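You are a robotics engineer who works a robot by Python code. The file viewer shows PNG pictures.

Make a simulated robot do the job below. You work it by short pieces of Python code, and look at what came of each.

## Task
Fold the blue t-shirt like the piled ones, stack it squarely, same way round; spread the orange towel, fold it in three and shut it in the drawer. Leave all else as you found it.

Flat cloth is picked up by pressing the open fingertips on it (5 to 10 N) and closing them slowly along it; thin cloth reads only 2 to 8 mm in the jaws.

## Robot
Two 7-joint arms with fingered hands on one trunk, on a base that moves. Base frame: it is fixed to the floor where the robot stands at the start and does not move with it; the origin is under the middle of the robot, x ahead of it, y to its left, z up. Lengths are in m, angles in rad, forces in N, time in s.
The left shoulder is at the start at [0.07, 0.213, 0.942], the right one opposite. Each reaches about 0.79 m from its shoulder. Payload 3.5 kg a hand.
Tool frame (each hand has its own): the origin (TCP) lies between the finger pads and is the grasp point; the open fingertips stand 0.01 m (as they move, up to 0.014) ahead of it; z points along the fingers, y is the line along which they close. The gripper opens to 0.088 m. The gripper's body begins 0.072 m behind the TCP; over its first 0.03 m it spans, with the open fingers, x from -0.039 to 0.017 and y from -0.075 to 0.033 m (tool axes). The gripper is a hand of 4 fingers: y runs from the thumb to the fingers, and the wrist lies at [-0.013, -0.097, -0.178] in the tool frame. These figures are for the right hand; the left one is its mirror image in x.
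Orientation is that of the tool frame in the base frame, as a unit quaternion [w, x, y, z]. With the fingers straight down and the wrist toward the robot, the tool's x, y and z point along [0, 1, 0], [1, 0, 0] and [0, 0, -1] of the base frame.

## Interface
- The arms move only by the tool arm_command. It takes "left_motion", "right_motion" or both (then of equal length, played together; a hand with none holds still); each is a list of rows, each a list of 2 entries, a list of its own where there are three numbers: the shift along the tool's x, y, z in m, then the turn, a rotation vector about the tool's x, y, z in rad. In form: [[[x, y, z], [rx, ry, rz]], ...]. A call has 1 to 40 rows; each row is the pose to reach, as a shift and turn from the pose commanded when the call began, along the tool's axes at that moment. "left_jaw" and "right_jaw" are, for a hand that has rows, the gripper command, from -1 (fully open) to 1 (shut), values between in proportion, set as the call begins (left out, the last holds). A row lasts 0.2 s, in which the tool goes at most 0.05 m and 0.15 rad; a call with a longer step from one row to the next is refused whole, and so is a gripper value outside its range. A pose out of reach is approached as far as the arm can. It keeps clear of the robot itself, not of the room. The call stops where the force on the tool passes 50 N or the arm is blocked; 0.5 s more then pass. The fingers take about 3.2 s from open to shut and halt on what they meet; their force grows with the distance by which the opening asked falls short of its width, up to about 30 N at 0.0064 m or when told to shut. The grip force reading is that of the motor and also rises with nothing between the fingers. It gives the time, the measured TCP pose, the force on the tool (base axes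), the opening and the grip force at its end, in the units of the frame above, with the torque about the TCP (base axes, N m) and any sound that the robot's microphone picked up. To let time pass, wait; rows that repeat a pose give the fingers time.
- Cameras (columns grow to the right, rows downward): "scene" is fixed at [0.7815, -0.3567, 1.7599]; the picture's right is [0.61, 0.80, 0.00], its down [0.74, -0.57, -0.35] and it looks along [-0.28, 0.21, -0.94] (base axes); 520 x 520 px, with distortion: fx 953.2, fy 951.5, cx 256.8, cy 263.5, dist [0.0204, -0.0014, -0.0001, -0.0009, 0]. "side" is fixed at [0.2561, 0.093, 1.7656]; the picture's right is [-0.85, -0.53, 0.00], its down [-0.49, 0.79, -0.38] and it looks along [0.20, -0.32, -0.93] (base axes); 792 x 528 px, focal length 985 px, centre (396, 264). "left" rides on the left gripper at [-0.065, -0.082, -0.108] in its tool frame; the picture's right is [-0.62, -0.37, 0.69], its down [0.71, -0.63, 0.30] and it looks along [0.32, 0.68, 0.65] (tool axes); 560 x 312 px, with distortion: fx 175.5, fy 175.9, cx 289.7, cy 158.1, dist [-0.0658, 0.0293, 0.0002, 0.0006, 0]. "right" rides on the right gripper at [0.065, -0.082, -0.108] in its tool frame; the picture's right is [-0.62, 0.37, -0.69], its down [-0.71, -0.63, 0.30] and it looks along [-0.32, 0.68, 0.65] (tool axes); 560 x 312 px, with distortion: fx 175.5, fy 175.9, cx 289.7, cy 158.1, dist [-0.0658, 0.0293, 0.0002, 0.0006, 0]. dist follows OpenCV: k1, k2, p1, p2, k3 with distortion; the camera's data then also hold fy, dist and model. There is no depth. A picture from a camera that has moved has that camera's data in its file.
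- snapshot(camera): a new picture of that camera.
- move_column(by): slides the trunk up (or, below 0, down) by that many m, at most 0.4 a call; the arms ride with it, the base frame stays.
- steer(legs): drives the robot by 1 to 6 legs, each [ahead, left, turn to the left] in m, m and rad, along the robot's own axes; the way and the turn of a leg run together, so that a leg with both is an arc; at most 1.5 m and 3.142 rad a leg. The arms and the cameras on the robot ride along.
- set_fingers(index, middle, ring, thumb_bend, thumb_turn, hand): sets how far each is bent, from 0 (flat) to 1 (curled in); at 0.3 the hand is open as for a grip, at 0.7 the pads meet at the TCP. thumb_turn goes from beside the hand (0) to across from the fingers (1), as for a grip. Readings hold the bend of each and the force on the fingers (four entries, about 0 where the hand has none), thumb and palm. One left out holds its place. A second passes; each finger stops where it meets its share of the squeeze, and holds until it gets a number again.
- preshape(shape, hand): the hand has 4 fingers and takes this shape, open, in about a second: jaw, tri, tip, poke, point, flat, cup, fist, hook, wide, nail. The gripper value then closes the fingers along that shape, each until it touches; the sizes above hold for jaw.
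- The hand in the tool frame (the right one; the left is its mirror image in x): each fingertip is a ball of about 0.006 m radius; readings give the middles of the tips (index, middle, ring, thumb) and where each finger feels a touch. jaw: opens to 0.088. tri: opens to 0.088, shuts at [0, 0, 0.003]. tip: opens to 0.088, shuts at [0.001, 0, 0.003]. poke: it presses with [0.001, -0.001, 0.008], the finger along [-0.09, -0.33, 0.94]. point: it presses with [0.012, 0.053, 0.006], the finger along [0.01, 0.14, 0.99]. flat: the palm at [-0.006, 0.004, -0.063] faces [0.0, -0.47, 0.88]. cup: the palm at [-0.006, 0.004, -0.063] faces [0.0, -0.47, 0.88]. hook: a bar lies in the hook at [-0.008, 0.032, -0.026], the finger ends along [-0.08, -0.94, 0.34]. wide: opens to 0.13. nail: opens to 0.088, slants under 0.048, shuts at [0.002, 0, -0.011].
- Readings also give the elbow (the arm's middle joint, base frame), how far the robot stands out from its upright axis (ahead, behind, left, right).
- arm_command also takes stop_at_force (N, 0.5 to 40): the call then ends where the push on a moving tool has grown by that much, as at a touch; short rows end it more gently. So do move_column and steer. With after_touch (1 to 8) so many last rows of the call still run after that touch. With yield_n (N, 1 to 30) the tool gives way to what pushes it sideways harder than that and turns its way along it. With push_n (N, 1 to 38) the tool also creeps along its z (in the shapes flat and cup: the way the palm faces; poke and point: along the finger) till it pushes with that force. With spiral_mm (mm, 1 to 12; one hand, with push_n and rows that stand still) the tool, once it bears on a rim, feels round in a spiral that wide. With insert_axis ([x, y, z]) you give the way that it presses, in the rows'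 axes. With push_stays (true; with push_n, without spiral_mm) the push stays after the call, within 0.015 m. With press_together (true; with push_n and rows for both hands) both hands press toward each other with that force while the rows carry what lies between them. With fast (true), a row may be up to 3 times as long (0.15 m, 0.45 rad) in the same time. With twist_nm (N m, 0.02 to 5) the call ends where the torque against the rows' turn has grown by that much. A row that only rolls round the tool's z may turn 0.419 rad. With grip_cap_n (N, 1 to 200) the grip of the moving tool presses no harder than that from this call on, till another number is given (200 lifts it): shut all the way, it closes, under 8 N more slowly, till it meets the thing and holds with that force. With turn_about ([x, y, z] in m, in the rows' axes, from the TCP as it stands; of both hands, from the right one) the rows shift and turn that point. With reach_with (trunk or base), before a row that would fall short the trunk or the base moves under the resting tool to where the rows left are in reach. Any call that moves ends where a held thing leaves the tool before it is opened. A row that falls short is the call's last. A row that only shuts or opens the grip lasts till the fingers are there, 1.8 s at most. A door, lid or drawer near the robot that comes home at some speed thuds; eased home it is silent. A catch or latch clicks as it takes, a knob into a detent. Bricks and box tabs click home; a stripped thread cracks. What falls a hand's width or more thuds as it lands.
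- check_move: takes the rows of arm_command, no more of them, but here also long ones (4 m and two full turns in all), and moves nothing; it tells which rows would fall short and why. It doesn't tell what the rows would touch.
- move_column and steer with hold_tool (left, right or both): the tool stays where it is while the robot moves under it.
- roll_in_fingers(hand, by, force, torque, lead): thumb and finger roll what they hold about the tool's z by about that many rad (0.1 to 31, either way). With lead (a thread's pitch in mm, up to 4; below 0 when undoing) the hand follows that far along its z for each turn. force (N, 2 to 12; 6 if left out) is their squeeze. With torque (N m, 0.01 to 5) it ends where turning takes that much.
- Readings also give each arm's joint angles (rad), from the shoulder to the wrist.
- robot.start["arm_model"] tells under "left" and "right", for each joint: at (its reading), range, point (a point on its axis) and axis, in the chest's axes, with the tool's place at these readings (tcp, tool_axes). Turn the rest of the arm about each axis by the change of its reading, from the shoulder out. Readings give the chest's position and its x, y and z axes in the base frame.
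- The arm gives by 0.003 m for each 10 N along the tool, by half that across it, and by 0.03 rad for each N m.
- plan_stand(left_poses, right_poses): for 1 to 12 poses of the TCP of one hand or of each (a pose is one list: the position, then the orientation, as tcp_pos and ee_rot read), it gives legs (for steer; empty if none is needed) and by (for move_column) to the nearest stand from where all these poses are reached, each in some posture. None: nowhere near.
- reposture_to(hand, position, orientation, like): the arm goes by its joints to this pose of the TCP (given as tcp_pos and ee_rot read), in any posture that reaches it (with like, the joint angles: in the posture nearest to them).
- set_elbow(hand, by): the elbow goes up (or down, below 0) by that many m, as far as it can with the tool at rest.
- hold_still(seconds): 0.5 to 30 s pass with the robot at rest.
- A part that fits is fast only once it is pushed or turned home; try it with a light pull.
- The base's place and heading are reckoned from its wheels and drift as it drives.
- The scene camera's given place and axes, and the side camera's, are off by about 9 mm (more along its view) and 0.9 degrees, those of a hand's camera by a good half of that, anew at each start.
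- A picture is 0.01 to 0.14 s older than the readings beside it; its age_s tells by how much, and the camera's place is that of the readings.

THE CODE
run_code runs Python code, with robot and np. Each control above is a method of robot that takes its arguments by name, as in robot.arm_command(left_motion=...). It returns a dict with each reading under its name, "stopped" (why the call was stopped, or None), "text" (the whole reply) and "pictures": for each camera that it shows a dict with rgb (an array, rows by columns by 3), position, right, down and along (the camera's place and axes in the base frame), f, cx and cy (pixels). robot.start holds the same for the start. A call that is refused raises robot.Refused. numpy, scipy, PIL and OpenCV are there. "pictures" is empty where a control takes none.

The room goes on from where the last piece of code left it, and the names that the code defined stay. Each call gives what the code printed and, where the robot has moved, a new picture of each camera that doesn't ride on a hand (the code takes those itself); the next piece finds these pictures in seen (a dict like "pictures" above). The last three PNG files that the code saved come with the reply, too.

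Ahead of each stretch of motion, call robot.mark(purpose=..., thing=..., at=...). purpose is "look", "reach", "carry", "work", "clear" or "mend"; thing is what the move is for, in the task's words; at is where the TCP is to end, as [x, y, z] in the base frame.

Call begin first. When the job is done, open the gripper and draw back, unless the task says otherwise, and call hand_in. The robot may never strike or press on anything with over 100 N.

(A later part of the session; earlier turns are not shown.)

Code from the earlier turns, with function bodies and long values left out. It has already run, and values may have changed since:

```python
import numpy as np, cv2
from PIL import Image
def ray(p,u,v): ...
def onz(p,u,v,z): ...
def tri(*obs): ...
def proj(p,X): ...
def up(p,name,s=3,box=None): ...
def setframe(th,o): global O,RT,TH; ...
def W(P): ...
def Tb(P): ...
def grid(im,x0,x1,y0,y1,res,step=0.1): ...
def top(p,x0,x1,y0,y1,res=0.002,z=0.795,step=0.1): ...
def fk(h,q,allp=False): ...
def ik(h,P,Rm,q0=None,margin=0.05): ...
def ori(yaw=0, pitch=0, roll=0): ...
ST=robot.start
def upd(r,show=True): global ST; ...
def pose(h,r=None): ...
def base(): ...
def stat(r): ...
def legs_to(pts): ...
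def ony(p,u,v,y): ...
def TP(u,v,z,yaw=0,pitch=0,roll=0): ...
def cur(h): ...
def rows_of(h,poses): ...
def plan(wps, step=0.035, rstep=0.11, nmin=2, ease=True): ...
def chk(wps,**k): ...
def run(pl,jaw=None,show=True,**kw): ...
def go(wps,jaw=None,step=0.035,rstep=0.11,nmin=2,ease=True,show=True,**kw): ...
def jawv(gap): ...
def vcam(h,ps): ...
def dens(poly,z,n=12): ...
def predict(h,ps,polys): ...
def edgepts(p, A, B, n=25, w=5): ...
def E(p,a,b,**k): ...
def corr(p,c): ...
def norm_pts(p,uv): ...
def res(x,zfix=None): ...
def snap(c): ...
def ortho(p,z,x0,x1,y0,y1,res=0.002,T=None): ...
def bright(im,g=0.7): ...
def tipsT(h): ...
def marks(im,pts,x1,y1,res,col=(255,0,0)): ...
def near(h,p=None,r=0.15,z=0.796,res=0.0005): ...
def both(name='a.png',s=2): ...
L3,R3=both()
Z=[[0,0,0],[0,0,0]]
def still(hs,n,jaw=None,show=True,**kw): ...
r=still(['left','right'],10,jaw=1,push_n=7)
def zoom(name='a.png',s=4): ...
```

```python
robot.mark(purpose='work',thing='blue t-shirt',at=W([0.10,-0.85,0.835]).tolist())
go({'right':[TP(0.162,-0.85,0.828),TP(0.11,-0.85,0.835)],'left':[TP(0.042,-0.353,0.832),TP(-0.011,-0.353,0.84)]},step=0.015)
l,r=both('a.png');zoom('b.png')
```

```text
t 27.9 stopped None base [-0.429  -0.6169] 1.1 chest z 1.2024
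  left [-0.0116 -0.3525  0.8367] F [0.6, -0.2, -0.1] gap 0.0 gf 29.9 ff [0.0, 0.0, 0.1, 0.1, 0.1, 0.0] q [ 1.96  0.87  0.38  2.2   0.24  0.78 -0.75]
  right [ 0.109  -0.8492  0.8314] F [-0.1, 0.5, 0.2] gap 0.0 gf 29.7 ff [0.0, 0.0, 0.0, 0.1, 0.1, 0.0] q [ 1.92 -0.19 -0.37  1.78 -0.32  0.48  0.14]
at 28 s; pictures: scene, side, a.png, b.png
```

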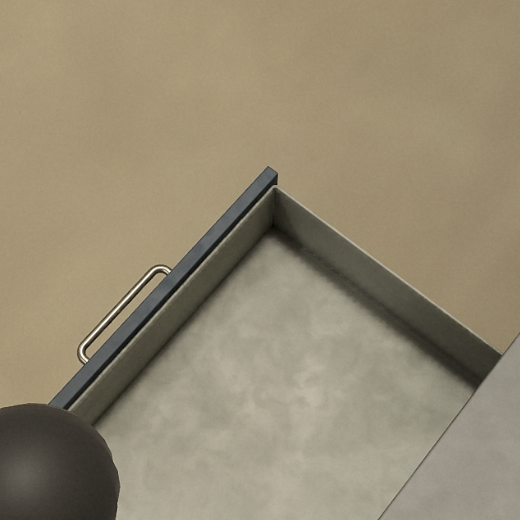

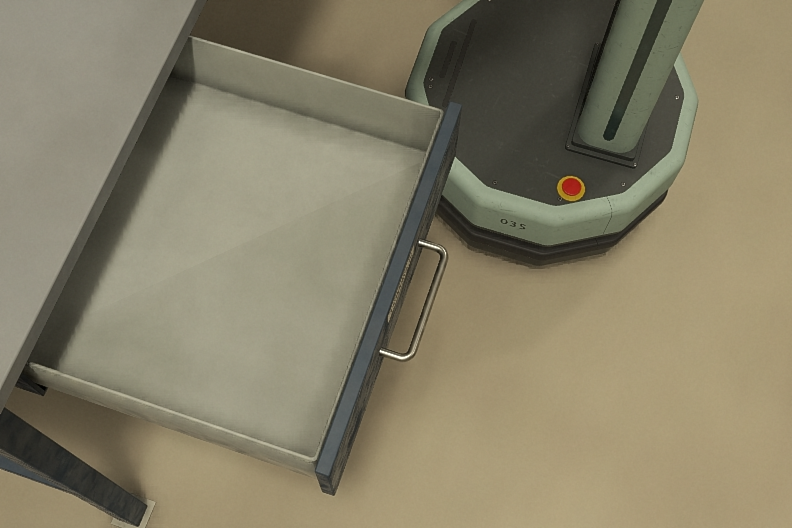

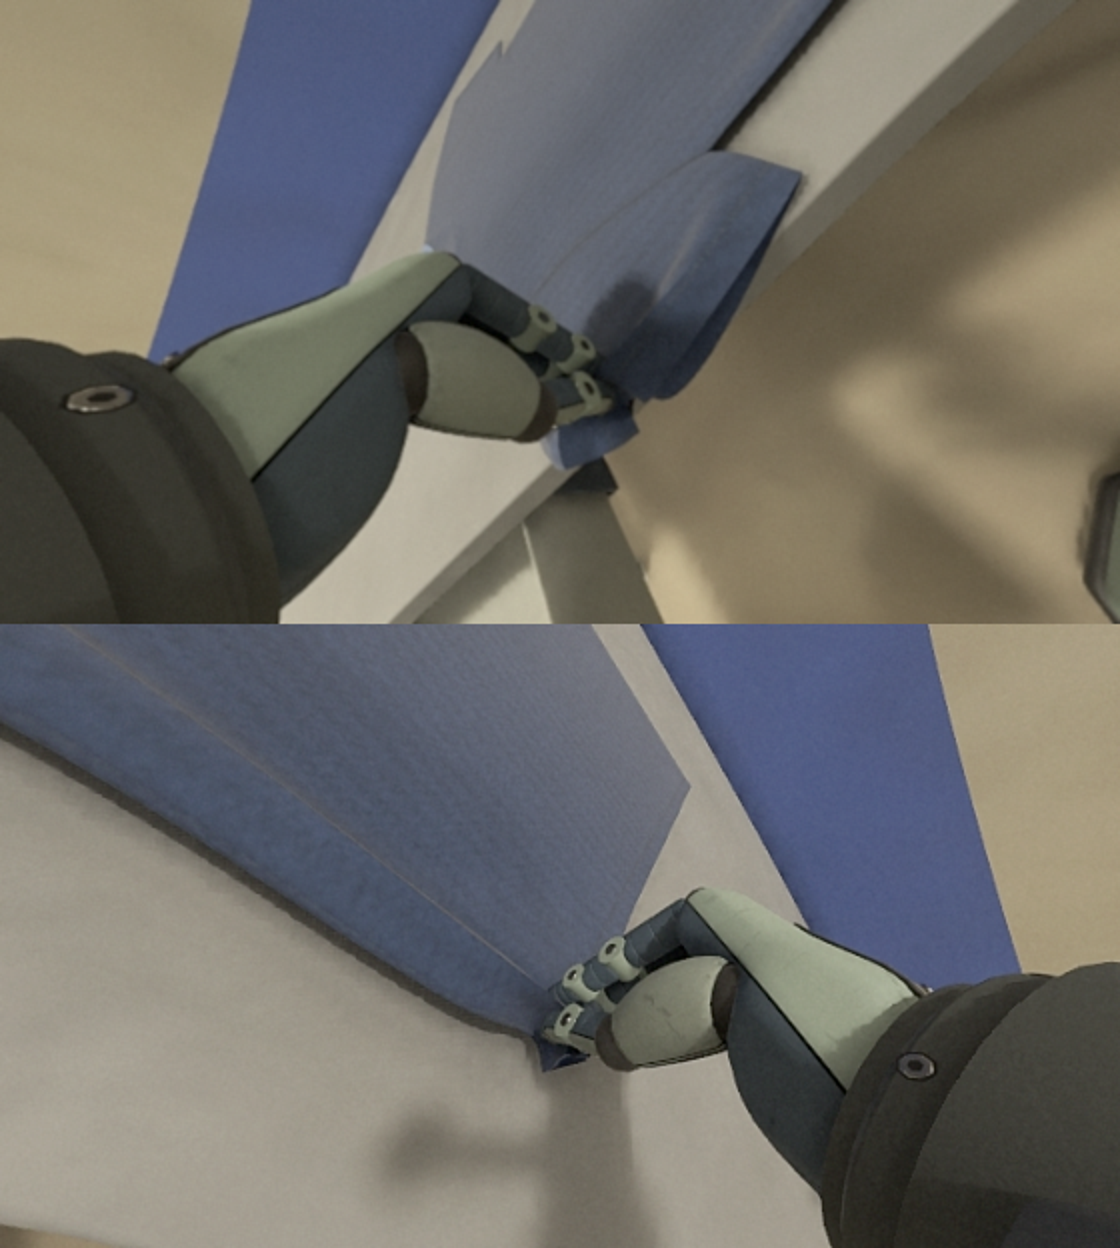

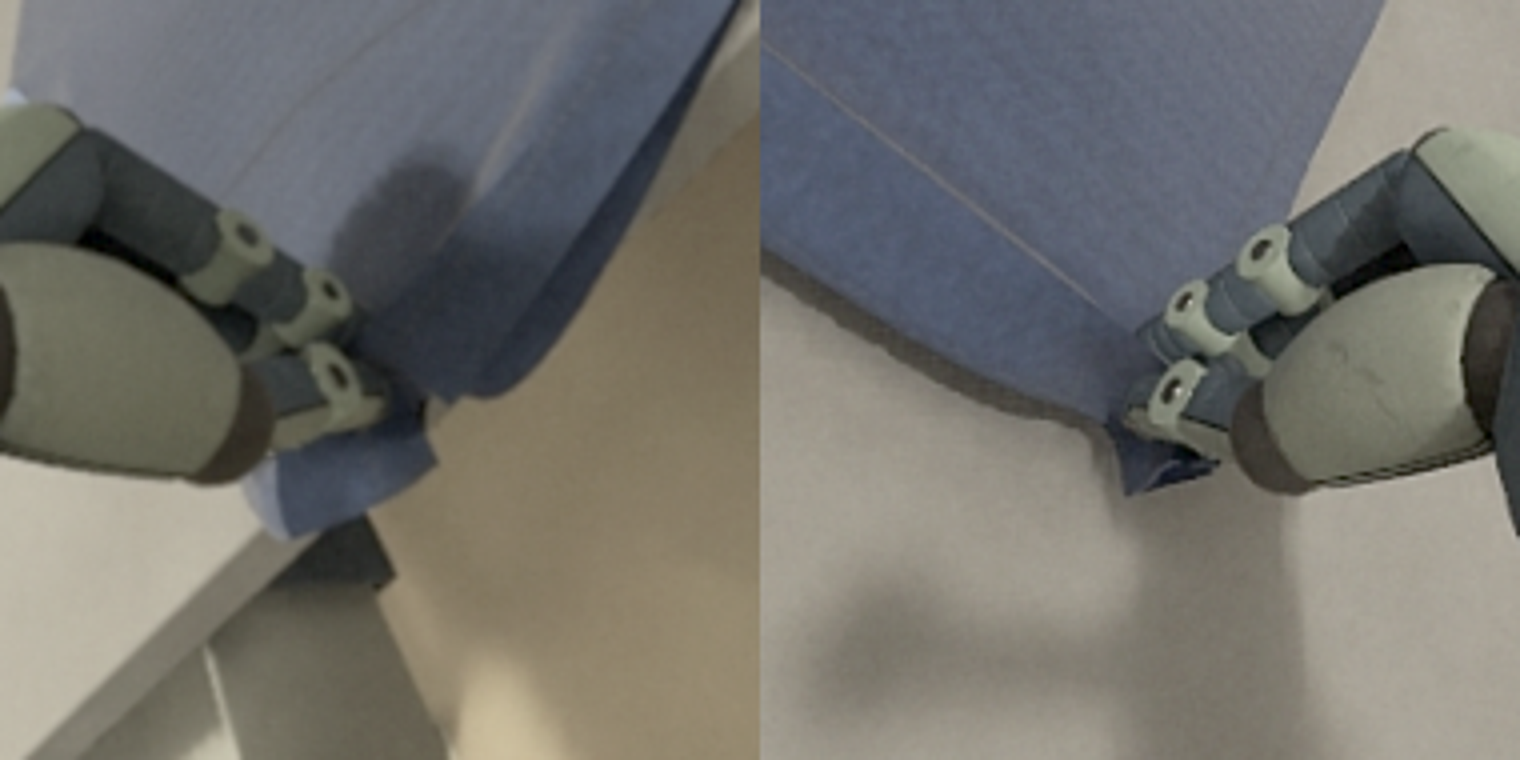

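```python
FL=0.062; rl=0.177; rr=0.055; z0=0.808
def arc(fl,r,ang,sgn=1,k=1.0): 
    a=np.radians(ang);return fl-sgn*r*np.cos(a), z0+k*r*np.sin(a)
wl=[TP(-0.07,-0.353,0.845),TP(-0.125,-0.353,0.86)];wr=[TP(0.05,-0.85,0.835),TP(-0.008,-0.85,0.836)]
for ang,k in((45,1.0),(68,1.0),(90,0.98)):
    u,z=arc(FL,rl,ang,k=k);wl.append(TP(u-0.004,-0.353,z))
    u,z=arc(FL,rr,ang,k=1.15);wr.append(TP(u-0.006,-0.85,z))
chk({'left':wl,'right':wr},step=0.02)
robot.mark(purpose='work',thing='blue t-shirt',at=wl[-1][0].tolist())
go({'left':wl,'right':wr},step=0.02)
l,r=both('a.png')
Image.fromarray(np.hstack([bright(top(l,-0.1,0.8,-0.8,-0.05,0.001,0.799,0.05)),bright(top(r,-0.1,0.8,-1.0,-0.5,0.001,0.797,0.05))])).save('b.png')
```

```text
21 rows: left hand would fall short: row 7, 8, 9, 10, 11, 12, 13, 14 (row 7: joint 4 at its end (1 is at the shoulder); short by 0.011 m and 0.0 rad; another posture of the arm reaches the last pose; with reach_with the robot looks for a place from which the rows are in reach)
left fingertips at the last pose, as now bent (base frame): [[0.927, -0.535, 0.978], [0.922, -0.52, 0.979], [0.917, -0.508, 0.981], [0.915, -0.531, 0.979]]
right fingertips at the last pose, as now bent (base frame): [[1.036, -1.008, 0.868], [1.039, -1.024, 0.868], [1.039, -1.038, 0.871], [1.026, -1.017, 0.868]]
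t 30.0 stopped None base [-0.429  -0.6169] 1.1 chest z 1.2011
  left [-0.1102 -0.3523  0.8528] F [0.2, -0.2, 0.0] gap 0.0 gf 29.6 ff [0.1, 0.0, 0.0, 0.0, 0.0, 0.0] q [ 2.05  1.23  0.18  2.52  0.04  0.99 -1.21]
  right [-0.0037 -0.8501  0.8355] F [0.0, 0.6, 0.0] gap 0.0 gf 30.6 ff [0.0, 0.0, 0.0, 0.1, 0.0, 0.0] q [ 1.99 -0.13 -0.33  2.21 -0.42  0.83 -0.1 ]
at 30 s; pictures: scene, side, a.png, b.png
```

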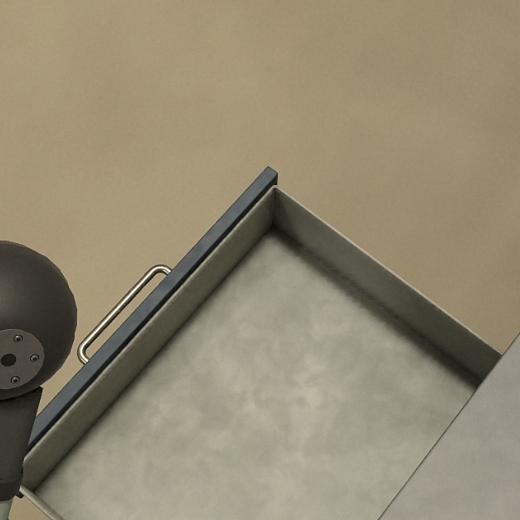

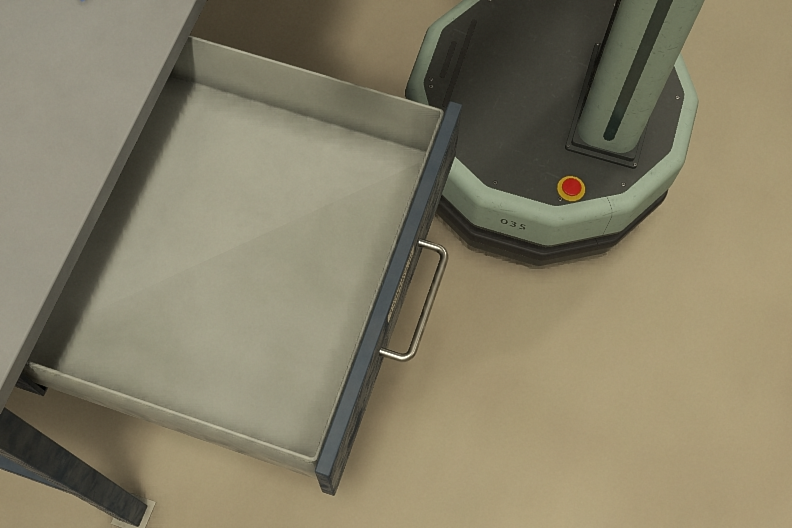

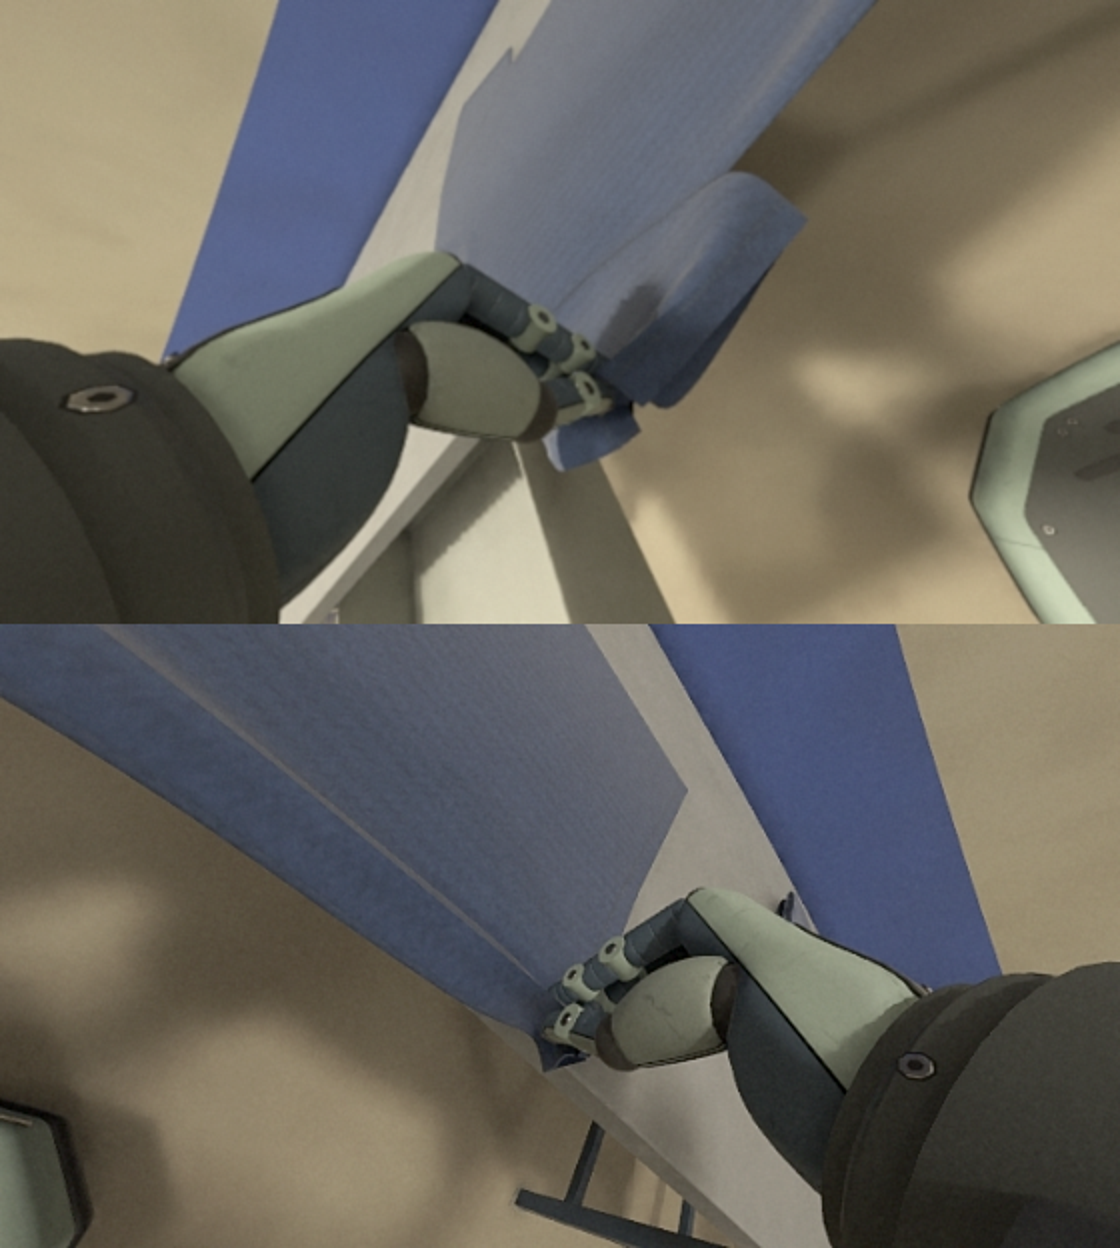

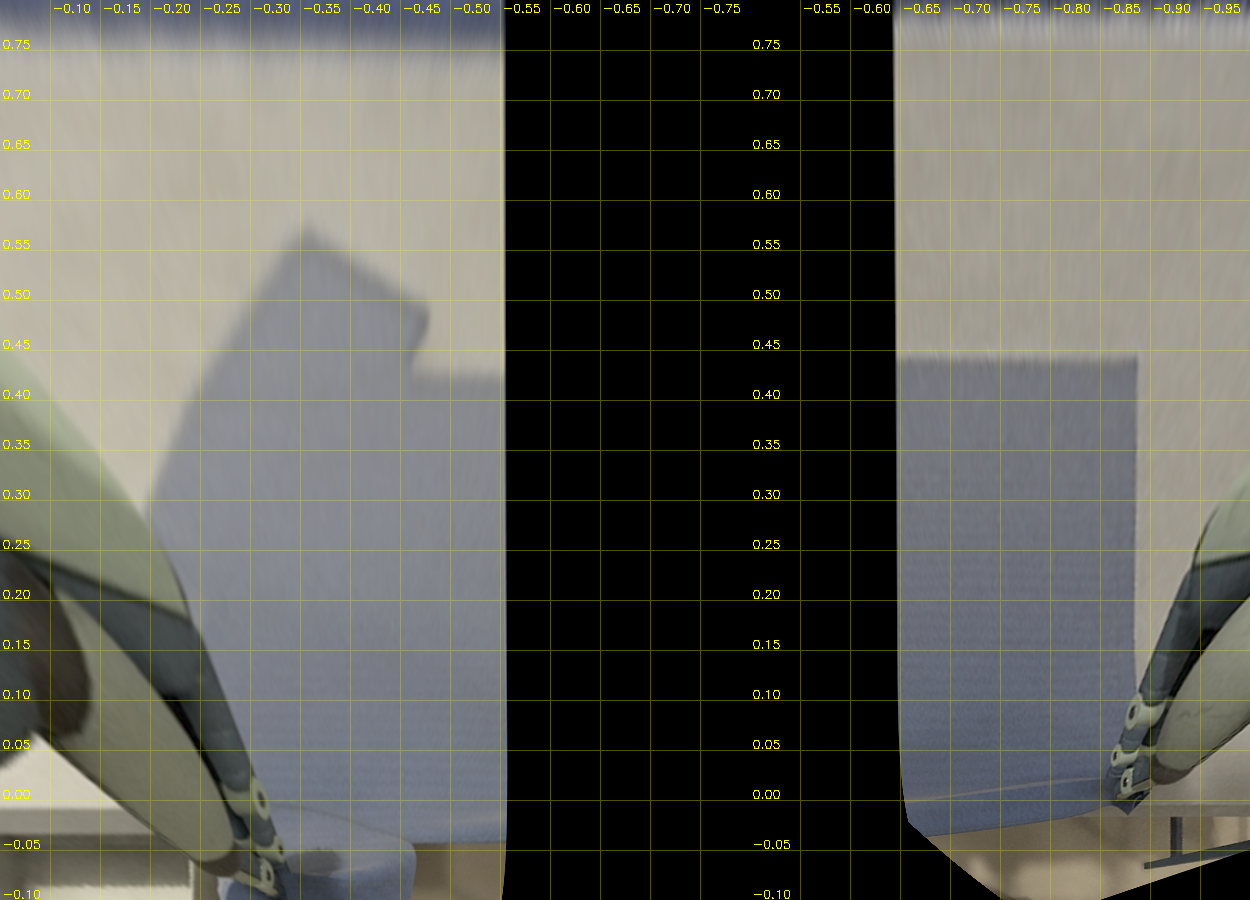

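```python
def chkpl(pl):
    N=len(next(iter(pl.values())))
    idx=sorted(set(np.linspace(0,N-1,min(N,40)).round().astype(int)))
    r=robot.check_move(**{h+'_motion':rows_of(h,[pl[h][i] for i in idx]) for h in pl})
    return r['text'].split('\n')[0]
def chk(wps,**k):
    pl=plan(wps,**k);t=chkpl(pl);print(len(next(iter(pl.values()))),'rows:',t);return 'every row is in reach' in t
def go(wps,jaw=None,step=0.035,rstep=0.11,nmin=2,ease=True,show=True,check=True,**kw):
    pl=plan(wps,step,rstep,nmin,ease)
    if check:
        t=chkpl(pl)
        if 'every row is in reach' not in t: raise RuntimeError(t)
    return run(pl,jaw,show,**kw)
FL=0.062
wl=[TP(-0.055,-0.353,0.92,0,-14),TP(0.0,-0.353,0.958,0,-20),TP(0.07,-0.353,0.968,0,-22),TP(0.15,-0.353,0.935,0,-18),TP(0.21,-0.353,0.875,0,-10),TP(0.236,-0.353,0.826,0,-5)]
wr=[TP(0.014,-0.85,0.858,0,-6),TP(0.035,-0.85,0.872,0,-12),TP(0.062,-0.85,0.877,0,-18),TP(0.092,-0.85,0.868,0,-22),TP(0.114,-0.85,0.848,0,-25),TP(0.124,-0.85,0.824,0,-25)]
if chk({'left':wl,'right':wr},step=0.022):
    robot.mark(purpose='work',thing='blue t-shirt',at=wl[-1][0].tolist())
    go({'left':wl,'right':wr},step=0.022)
    l,r=both('a.png')
    Image.fromarray(np.hstack([bright(top(l,-0.1,0.7,-0.8,-0.05,0.001,0.803,0.05)),bright(top(r,-0.1,0.7,-1.0,-0.5,0.001,0.80,0.05))])).save('b.png')
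```

```text
24 rows: every row is in reach
t 36.1 stopped None base [-0.429  -0.6169] 1.1 chest z 1.2025
  left [ 0.2356 -0.3538  0.8263] F [-0.4, 0.0, 0.4] gap 0.0 gf 29.8 ff [0.1, 0.1, 0.1, 0.1, 0.0, 0.0] q [ 1.65  0.29  0.48  0.94  0.29 -0.14 -0.54]
  right [ 0.1236 -0.8497  0.8245] F [-0.3, 0.4, 0.0] gap 0.0 gf 30.5 ff [0.0, 0.0, 0.1, 0.0, 0.0, 0.1] q [ 1.86 -0.08 -0.33  1.35 -0.34 -0.28  0.16]
at 36 s; pictures: scene, side, a.png, b.png
```

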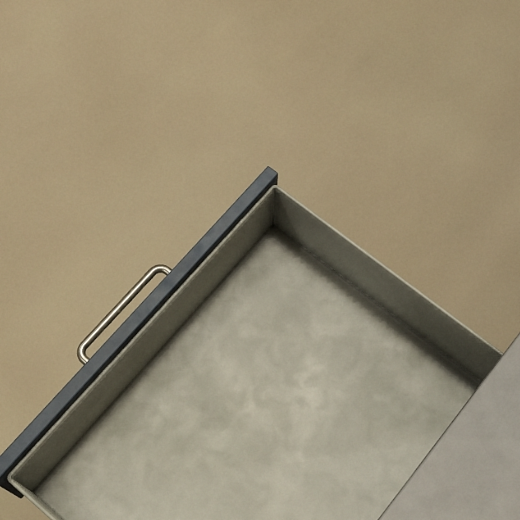

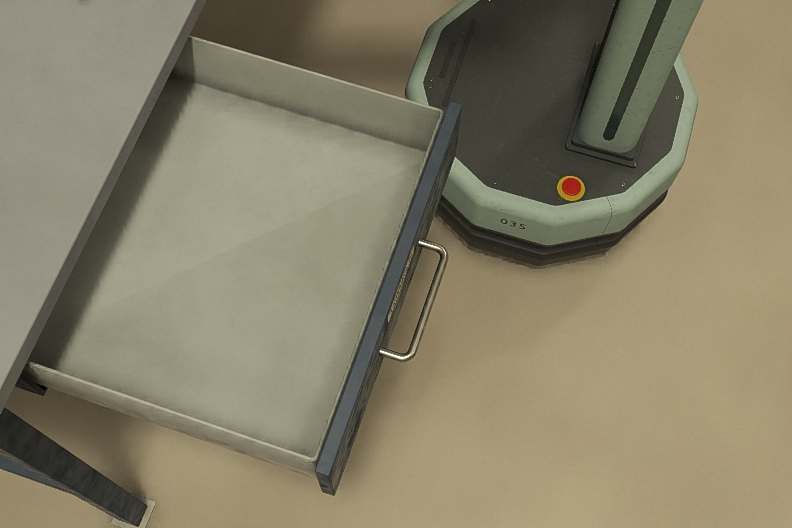

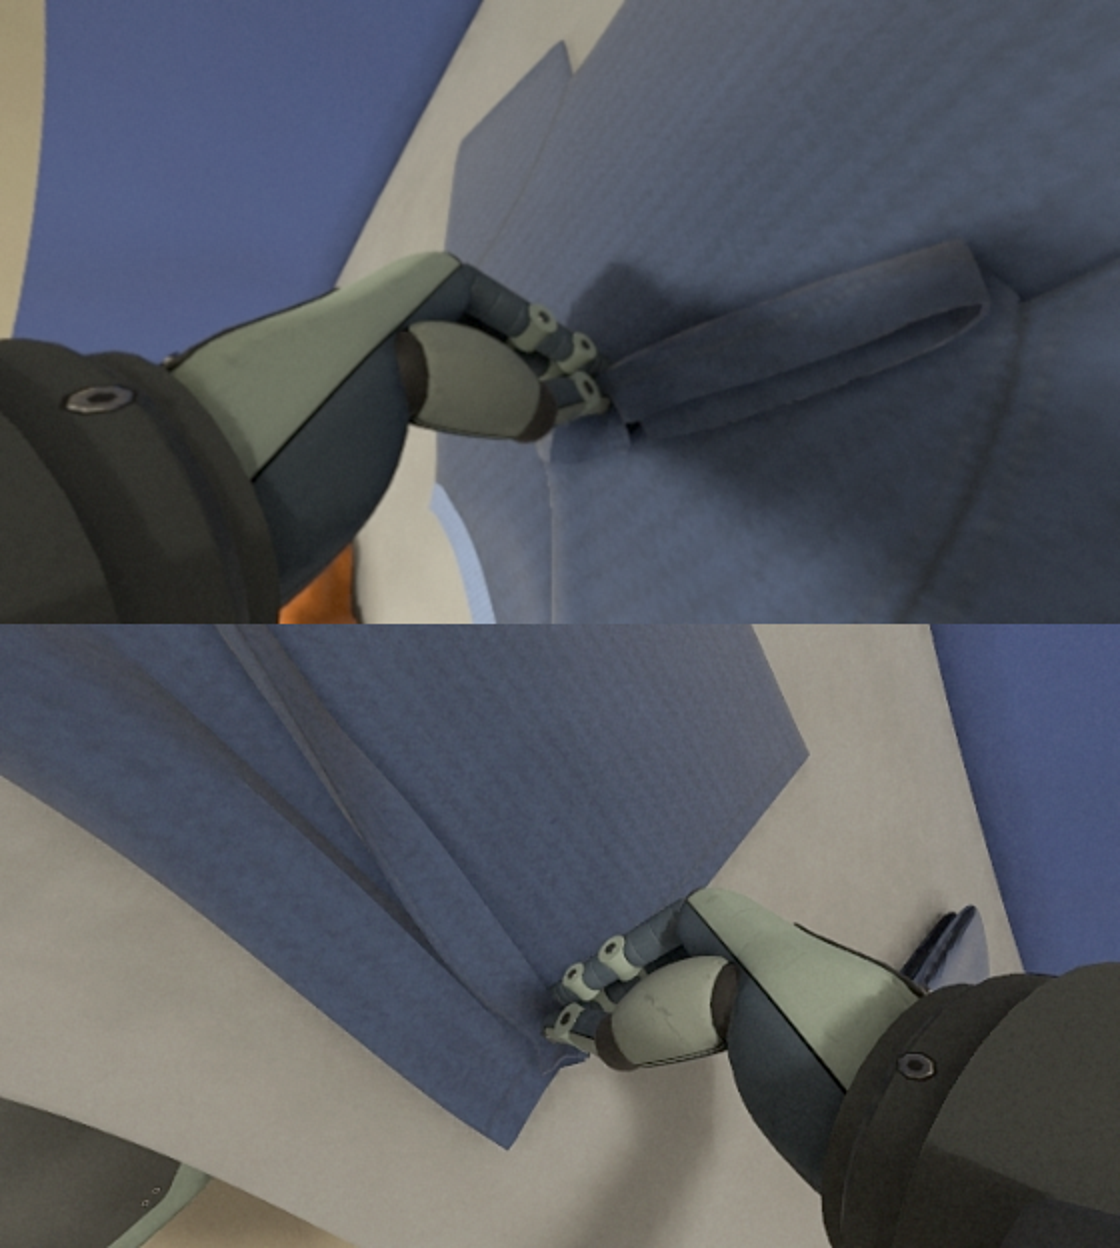

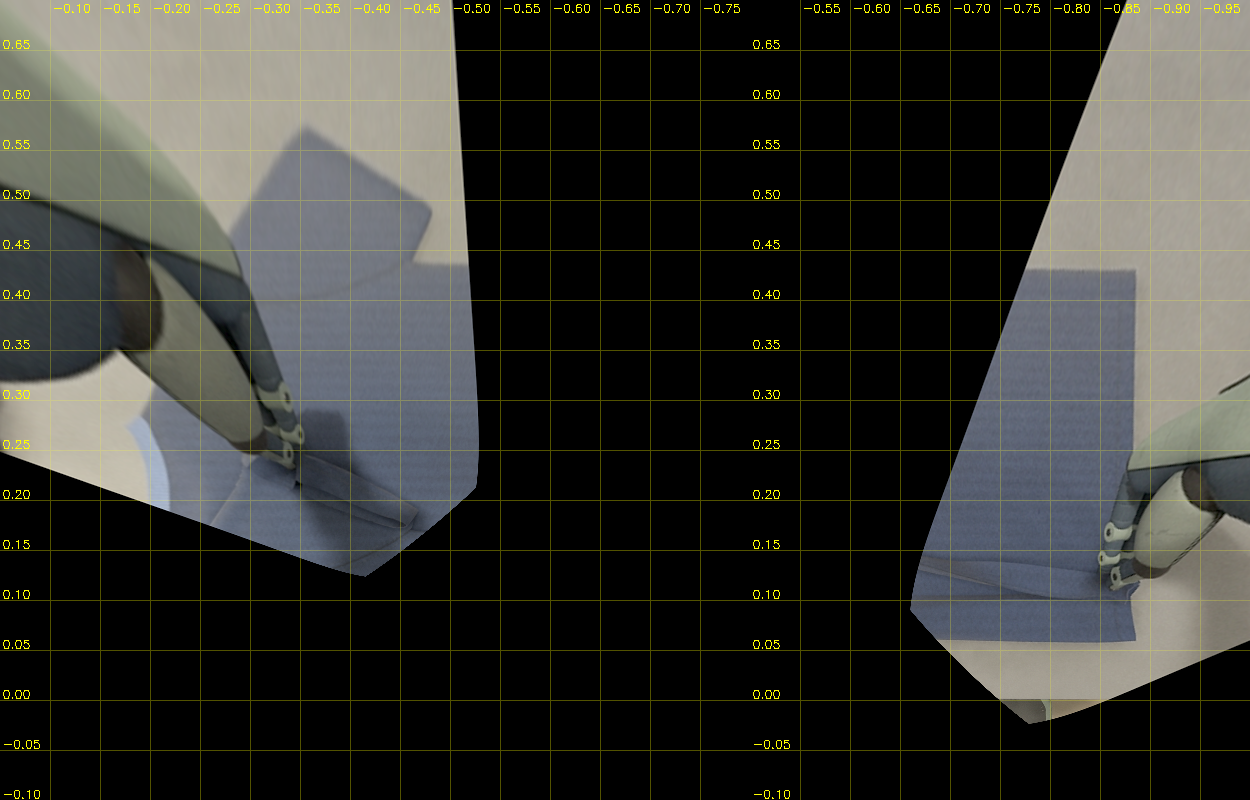

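```python
robot.mark(purpose='clear',thing='blue t-shirt',at=W([0.2,-0.33,1.0]).tolist())
go({'left':[TP(0.246,-0.353,0.826,0,-3),TP(0.266,-0.353,0.83,0,3)],'right':[TP(0.134,-0.85,0.824,0,-25),TP(0.154,-0.85,0.828,0,-22)]},jaw={'left':jawv(0.04),'right':jawv(0.04)},nmin=9,ease=False)
zoom('c.png')
go({'left':[TP(0.28,-0.353,0.86,0,10),TP(0.17,-0.30,1.04,0,0)],'right':[TP(0.18,-0.85,0.86,0,-15),TP(0.17,-0.90,1.04,0,0)]},step=0.03)
l,r=both('a.png')
def tops(l,r,u0=-0.05,u1=0.7,vl=(-0.75,-0.05),vr=(-1.0,-0.45),z=0.80,name='b.png',res=0.001):
    Image.fromarray(np.hstack([bright(top(l,u0,u1,*vl,res,z,0.05)),bright(top(r,u0,u1,*vr,res,z,0.05))])).save(name)
tops(l,r)
```

```text
t 38.8 stopped None base [-0.429  -0.6169] 1.1 chest z 1.2025
  left [ 0.2662 -0.3531  0.8304] F [-0.1, -0.1, 0.1] gap 0.0398 gf 0.0 ff [0.1, 0.0, 0.0, 0.1, 0.1, 0.0] q [ 1.6   0.28  0.49  0.86  0.21 -0.05 -0.54]
  right [ 0.1543 -0.8508  0.8279] F [-0.1, 0.4, 0.4] gap 0.0408 gf 0.0 ff [0.1, 0.1, 0.0, 0.1, 0.1, 0.0] q [ 1.82 -0.05 -0.32  1.22 -0.33 -0.32  0.18]
t 42.0 stopped None base [-0.429  -0.6169] 1.1 chest z 1.2023
  left [ 0.1686 -0.3011  1.0415] F [-0.2, 0.2, 0.0] gap 0.0398 gf 0.0 ff [0.0, 0.0, 0.0, 0.0, 0.0, 0.1] q [ 2.39  0.62  0.42  1.61  0.51 -0.1  -0.62]
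  right [ 0.1686 -0.8996  1.04  ] F [0.0, 0.5, 0.3] gap 0.0408 gf 0.1 ff [0.0, 0.0, 0.2, 0.0, 0.1, 0.0] q [ 2.4  -0.06 -0.46  1.69 -0.46 -0.07  0.03]
at 42 s; pictures: scene, side, c.png, a.png, b.png
```

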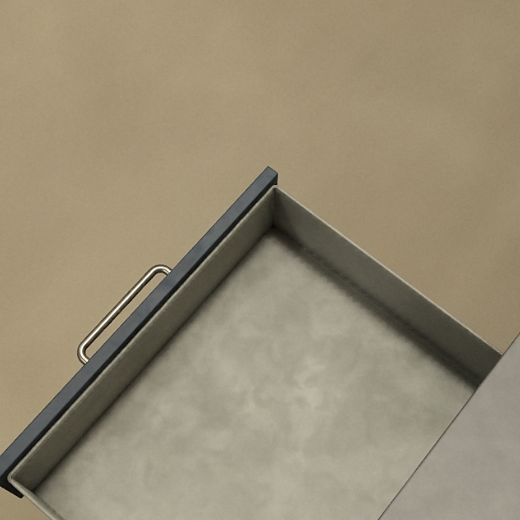

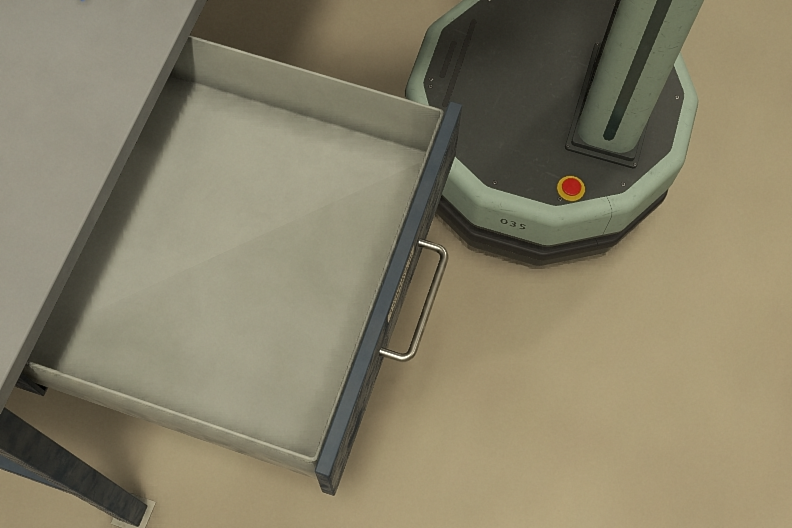

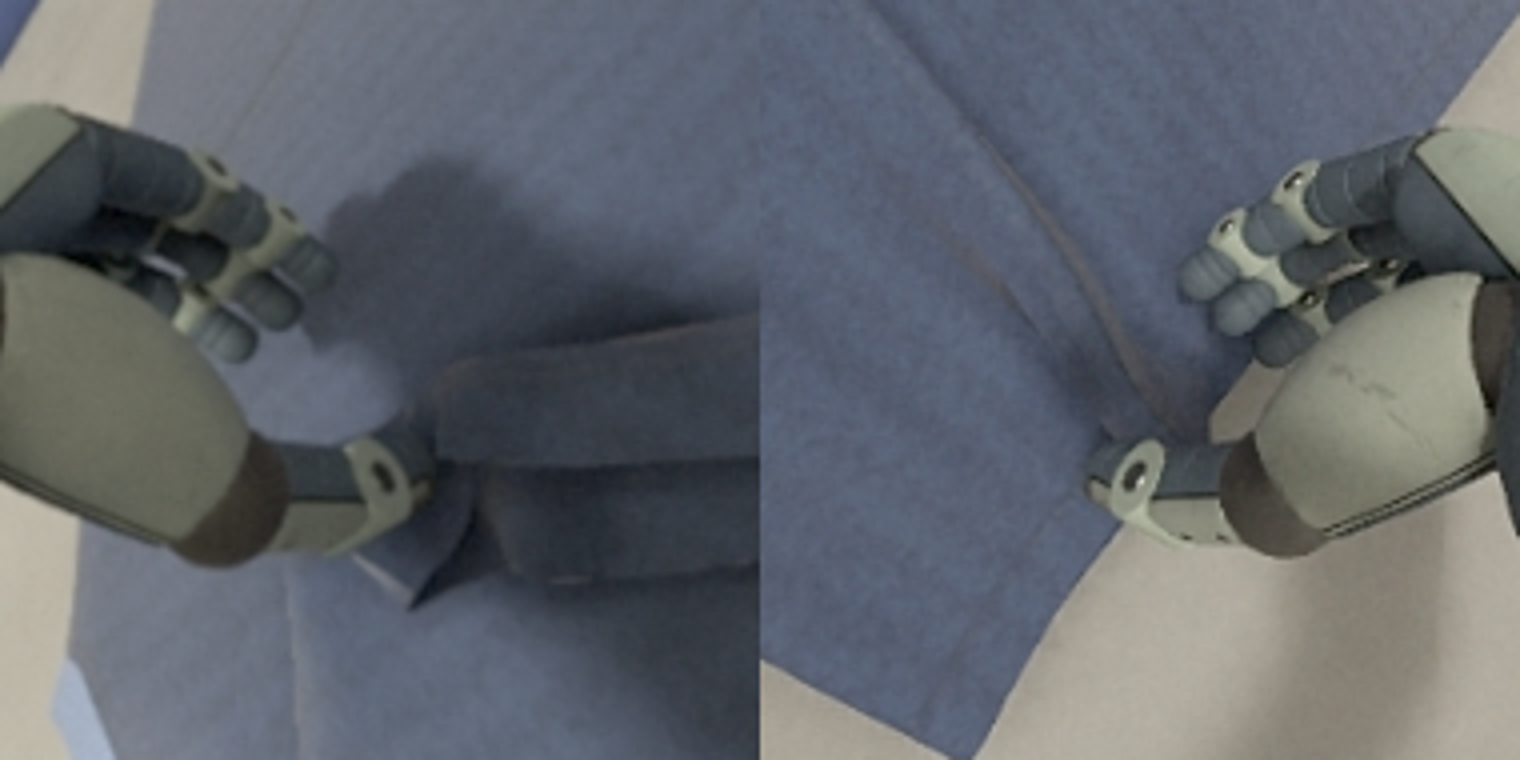

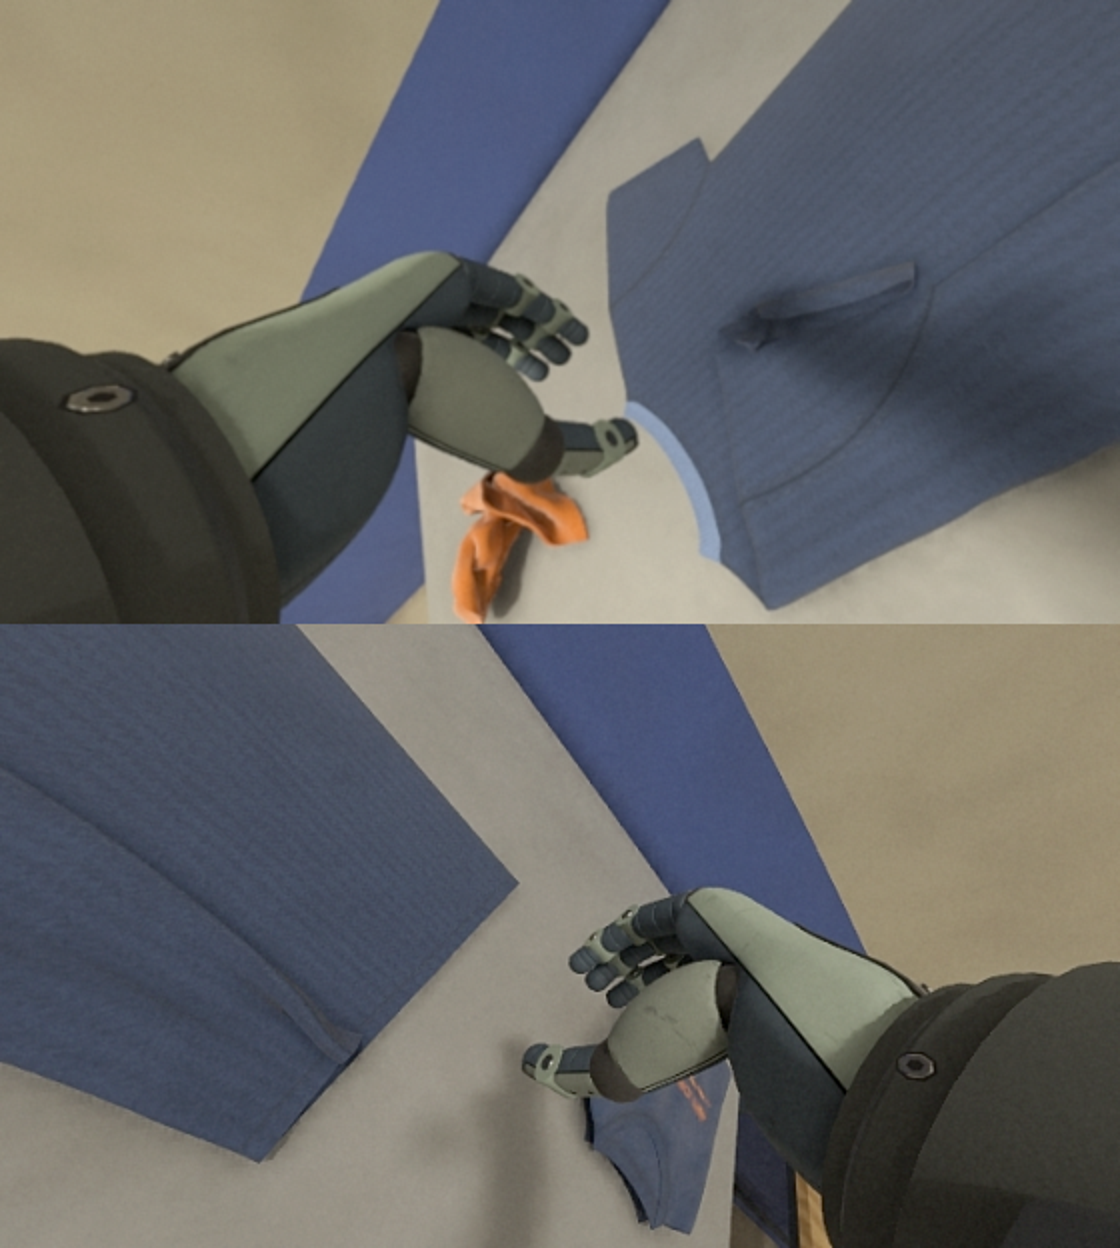

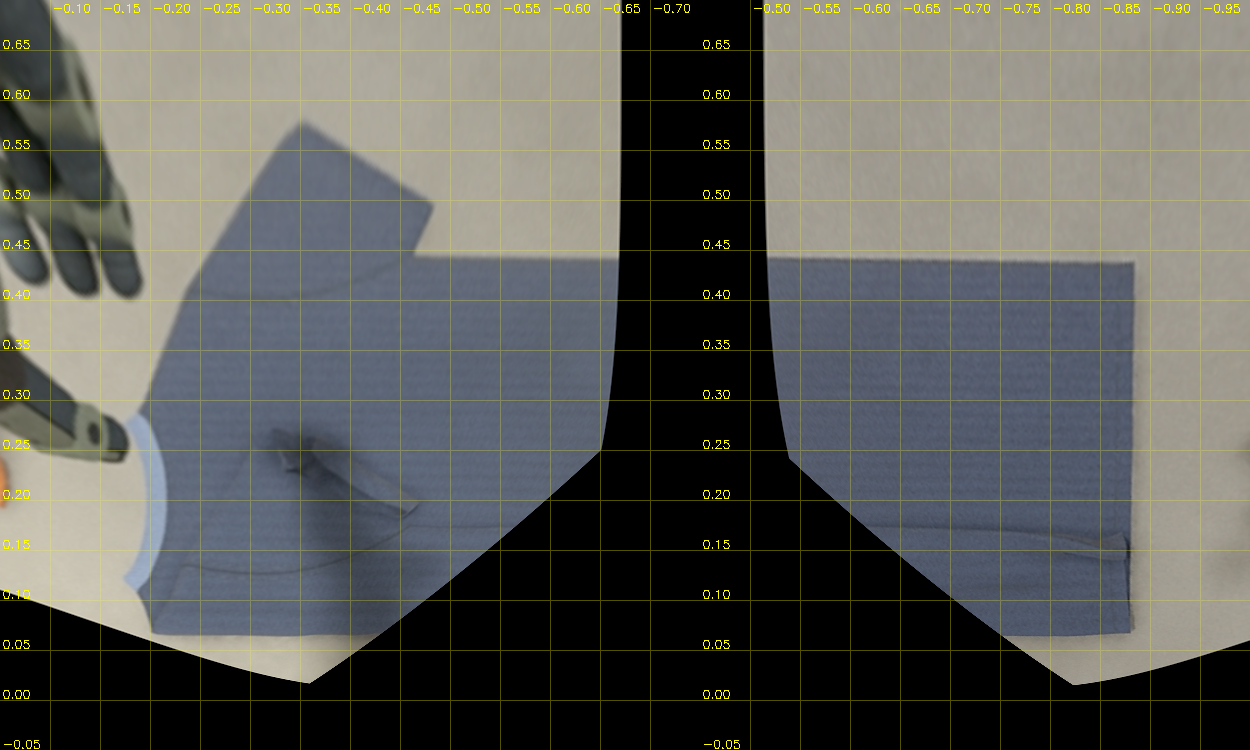

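```python
L4,R4=l,r
def crop(p,box,s,g=0.6): return np.array(Image.fromarray(bright(p['rgb'],g)).crop(box).resize((int((box[2]-box[0])*s),int((box[3]-box[1])*s)),Image.BICUBIC))
def avg(c,n=6):
    ps=[snap(c) for i in range(n)];p=dict(ps[0]);p['rgb']=np.mean([q['rgb'] for q in ps],0).round().astype(np.uint8);return p
def stretch(im,lo=1,hi=99.5):
    a,b=np.percentile(im,[lo,hi]);return np.clip((im.astype(float)-a)/(b-a)*255,0,255).astype(np.uint8)
l,r=avg('left'),avg('right')
Image.fromarray(stretch(crop(l,(340,100,500,220),7))).save('a.png');Image.fromarray(stretch(crop(r,(70,140,210,280),7))).save('b.png')
```

```text
at 42 s; pictures: a.png, b.png
```

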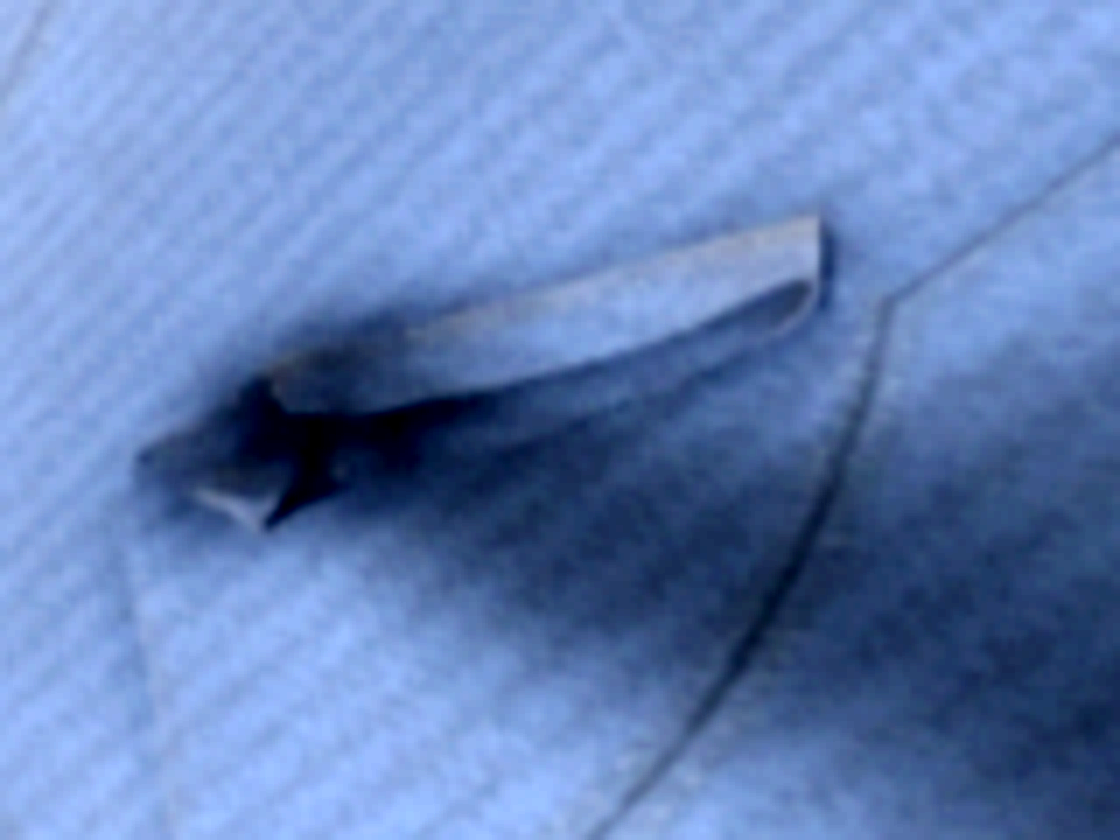

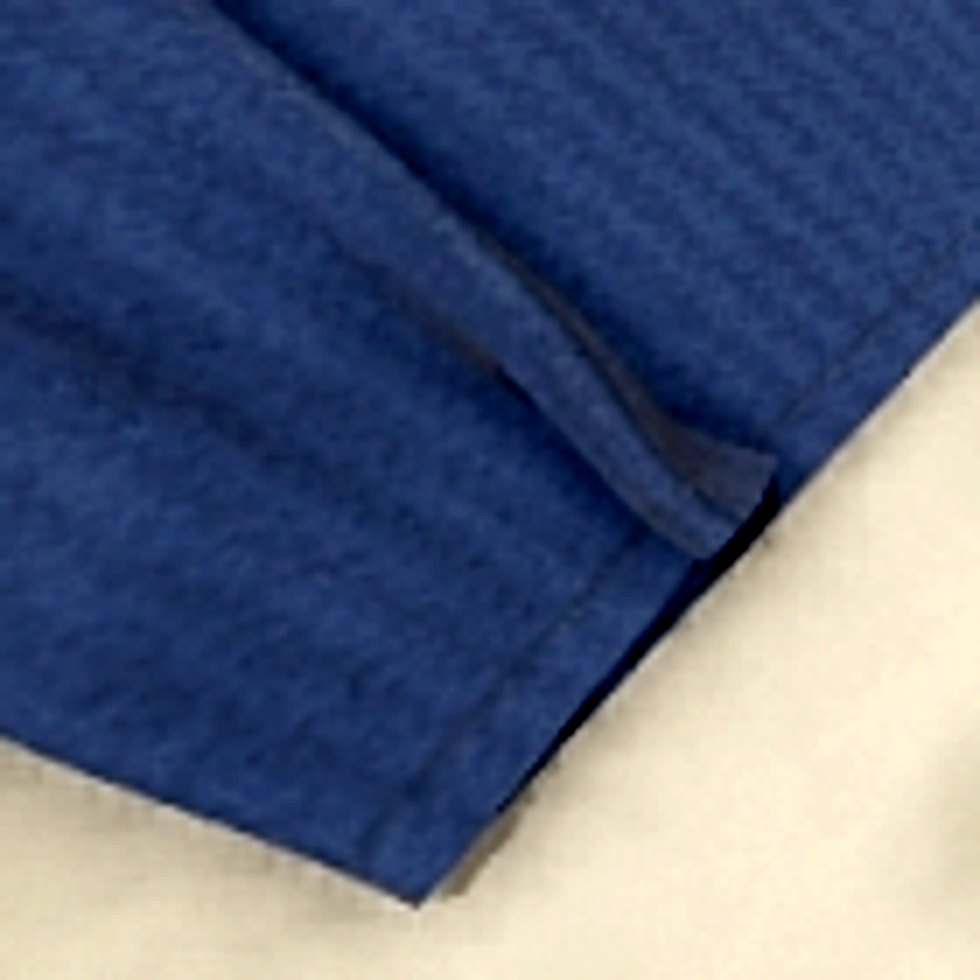

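```python
wl=[TP(0.170,-0.362,0.86),TP(0.176,-0.368,0.821),TP(0.20,-0.373,0.8185),TP(0.275,-0.388,0.8185)]
chk({'left':wl})
robot.mark(purpose='work',thing='blue t-shirt',at=wl[-1][0].tolist())
go({'left':wl[:1]},show=False)
go({'left':wl[1:]},step=0.012)
zoom('c.png')
robot.mark(purpose='reach',thing='blue t-shirt',at=W([0.545,-0.36,0.90]).tolist())
go({'left':[TP(0.279,-0.385,0.84),TP(0.265,-0.355,0.90)],'right':[TP(0.16,-0.885,1.0),TP(0.14,-0.86,0.92)]},step=0.025)
l,r=both('a.png');tops(l,r)
```

```text
11 rows: every row is in reach
t 48.5 stopped None base [-0.429  -0.6169] 1.1 chest z 1.2022
  left [ 0.2753 -0.3881  0.8187] F [-0.2, -0.2, -0.2] gap 0.0397 gf 0.0 ff [0.0, 0.1, 0.1, 0.0, 0.1, 0.0] q [ 1.51  0.16  0.51  0.65  0.28 -0.18 -0.52]
  right [ 0.1683 -0.8998  1.0402] F [-0.3, 0.1, 0.1] gap 0.0408 gf 0.1 ff [0.0, 0.0, 0.1, 0.0, 0.1, 0.1] q [ 2.4  -0.07 -0.46  1.7  -0.46 -0.07  0.03]
t 50.7 stopped None base [-0.429  -0.6169] 1.1 chest z 1.202
  left [ 0.2639 -0.3558  0.8996] F [-0.3, 0.0, -0.1] gap 0.0397 gf 0.1 ff [0.0, 0.0, 0.0, 0.0, 0.0, 0.0] q [ 1.8   0.3   0.5   1.    0.32 -0.14 -0.54]
  right [ 0.1405 -0.8599  0.9203] F [-0.2, 0.0, 0.0] gap 0.0408 gf 0.1 ff [0.1, 0.1, 0.0, 0.0, 0.1, 0.0] q [ 2.17 -0.13 -0.37  1.8  -0.36  0.27  0.07]
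at 51 s; pictures: scene, side, c.png, a.png, b.png
```

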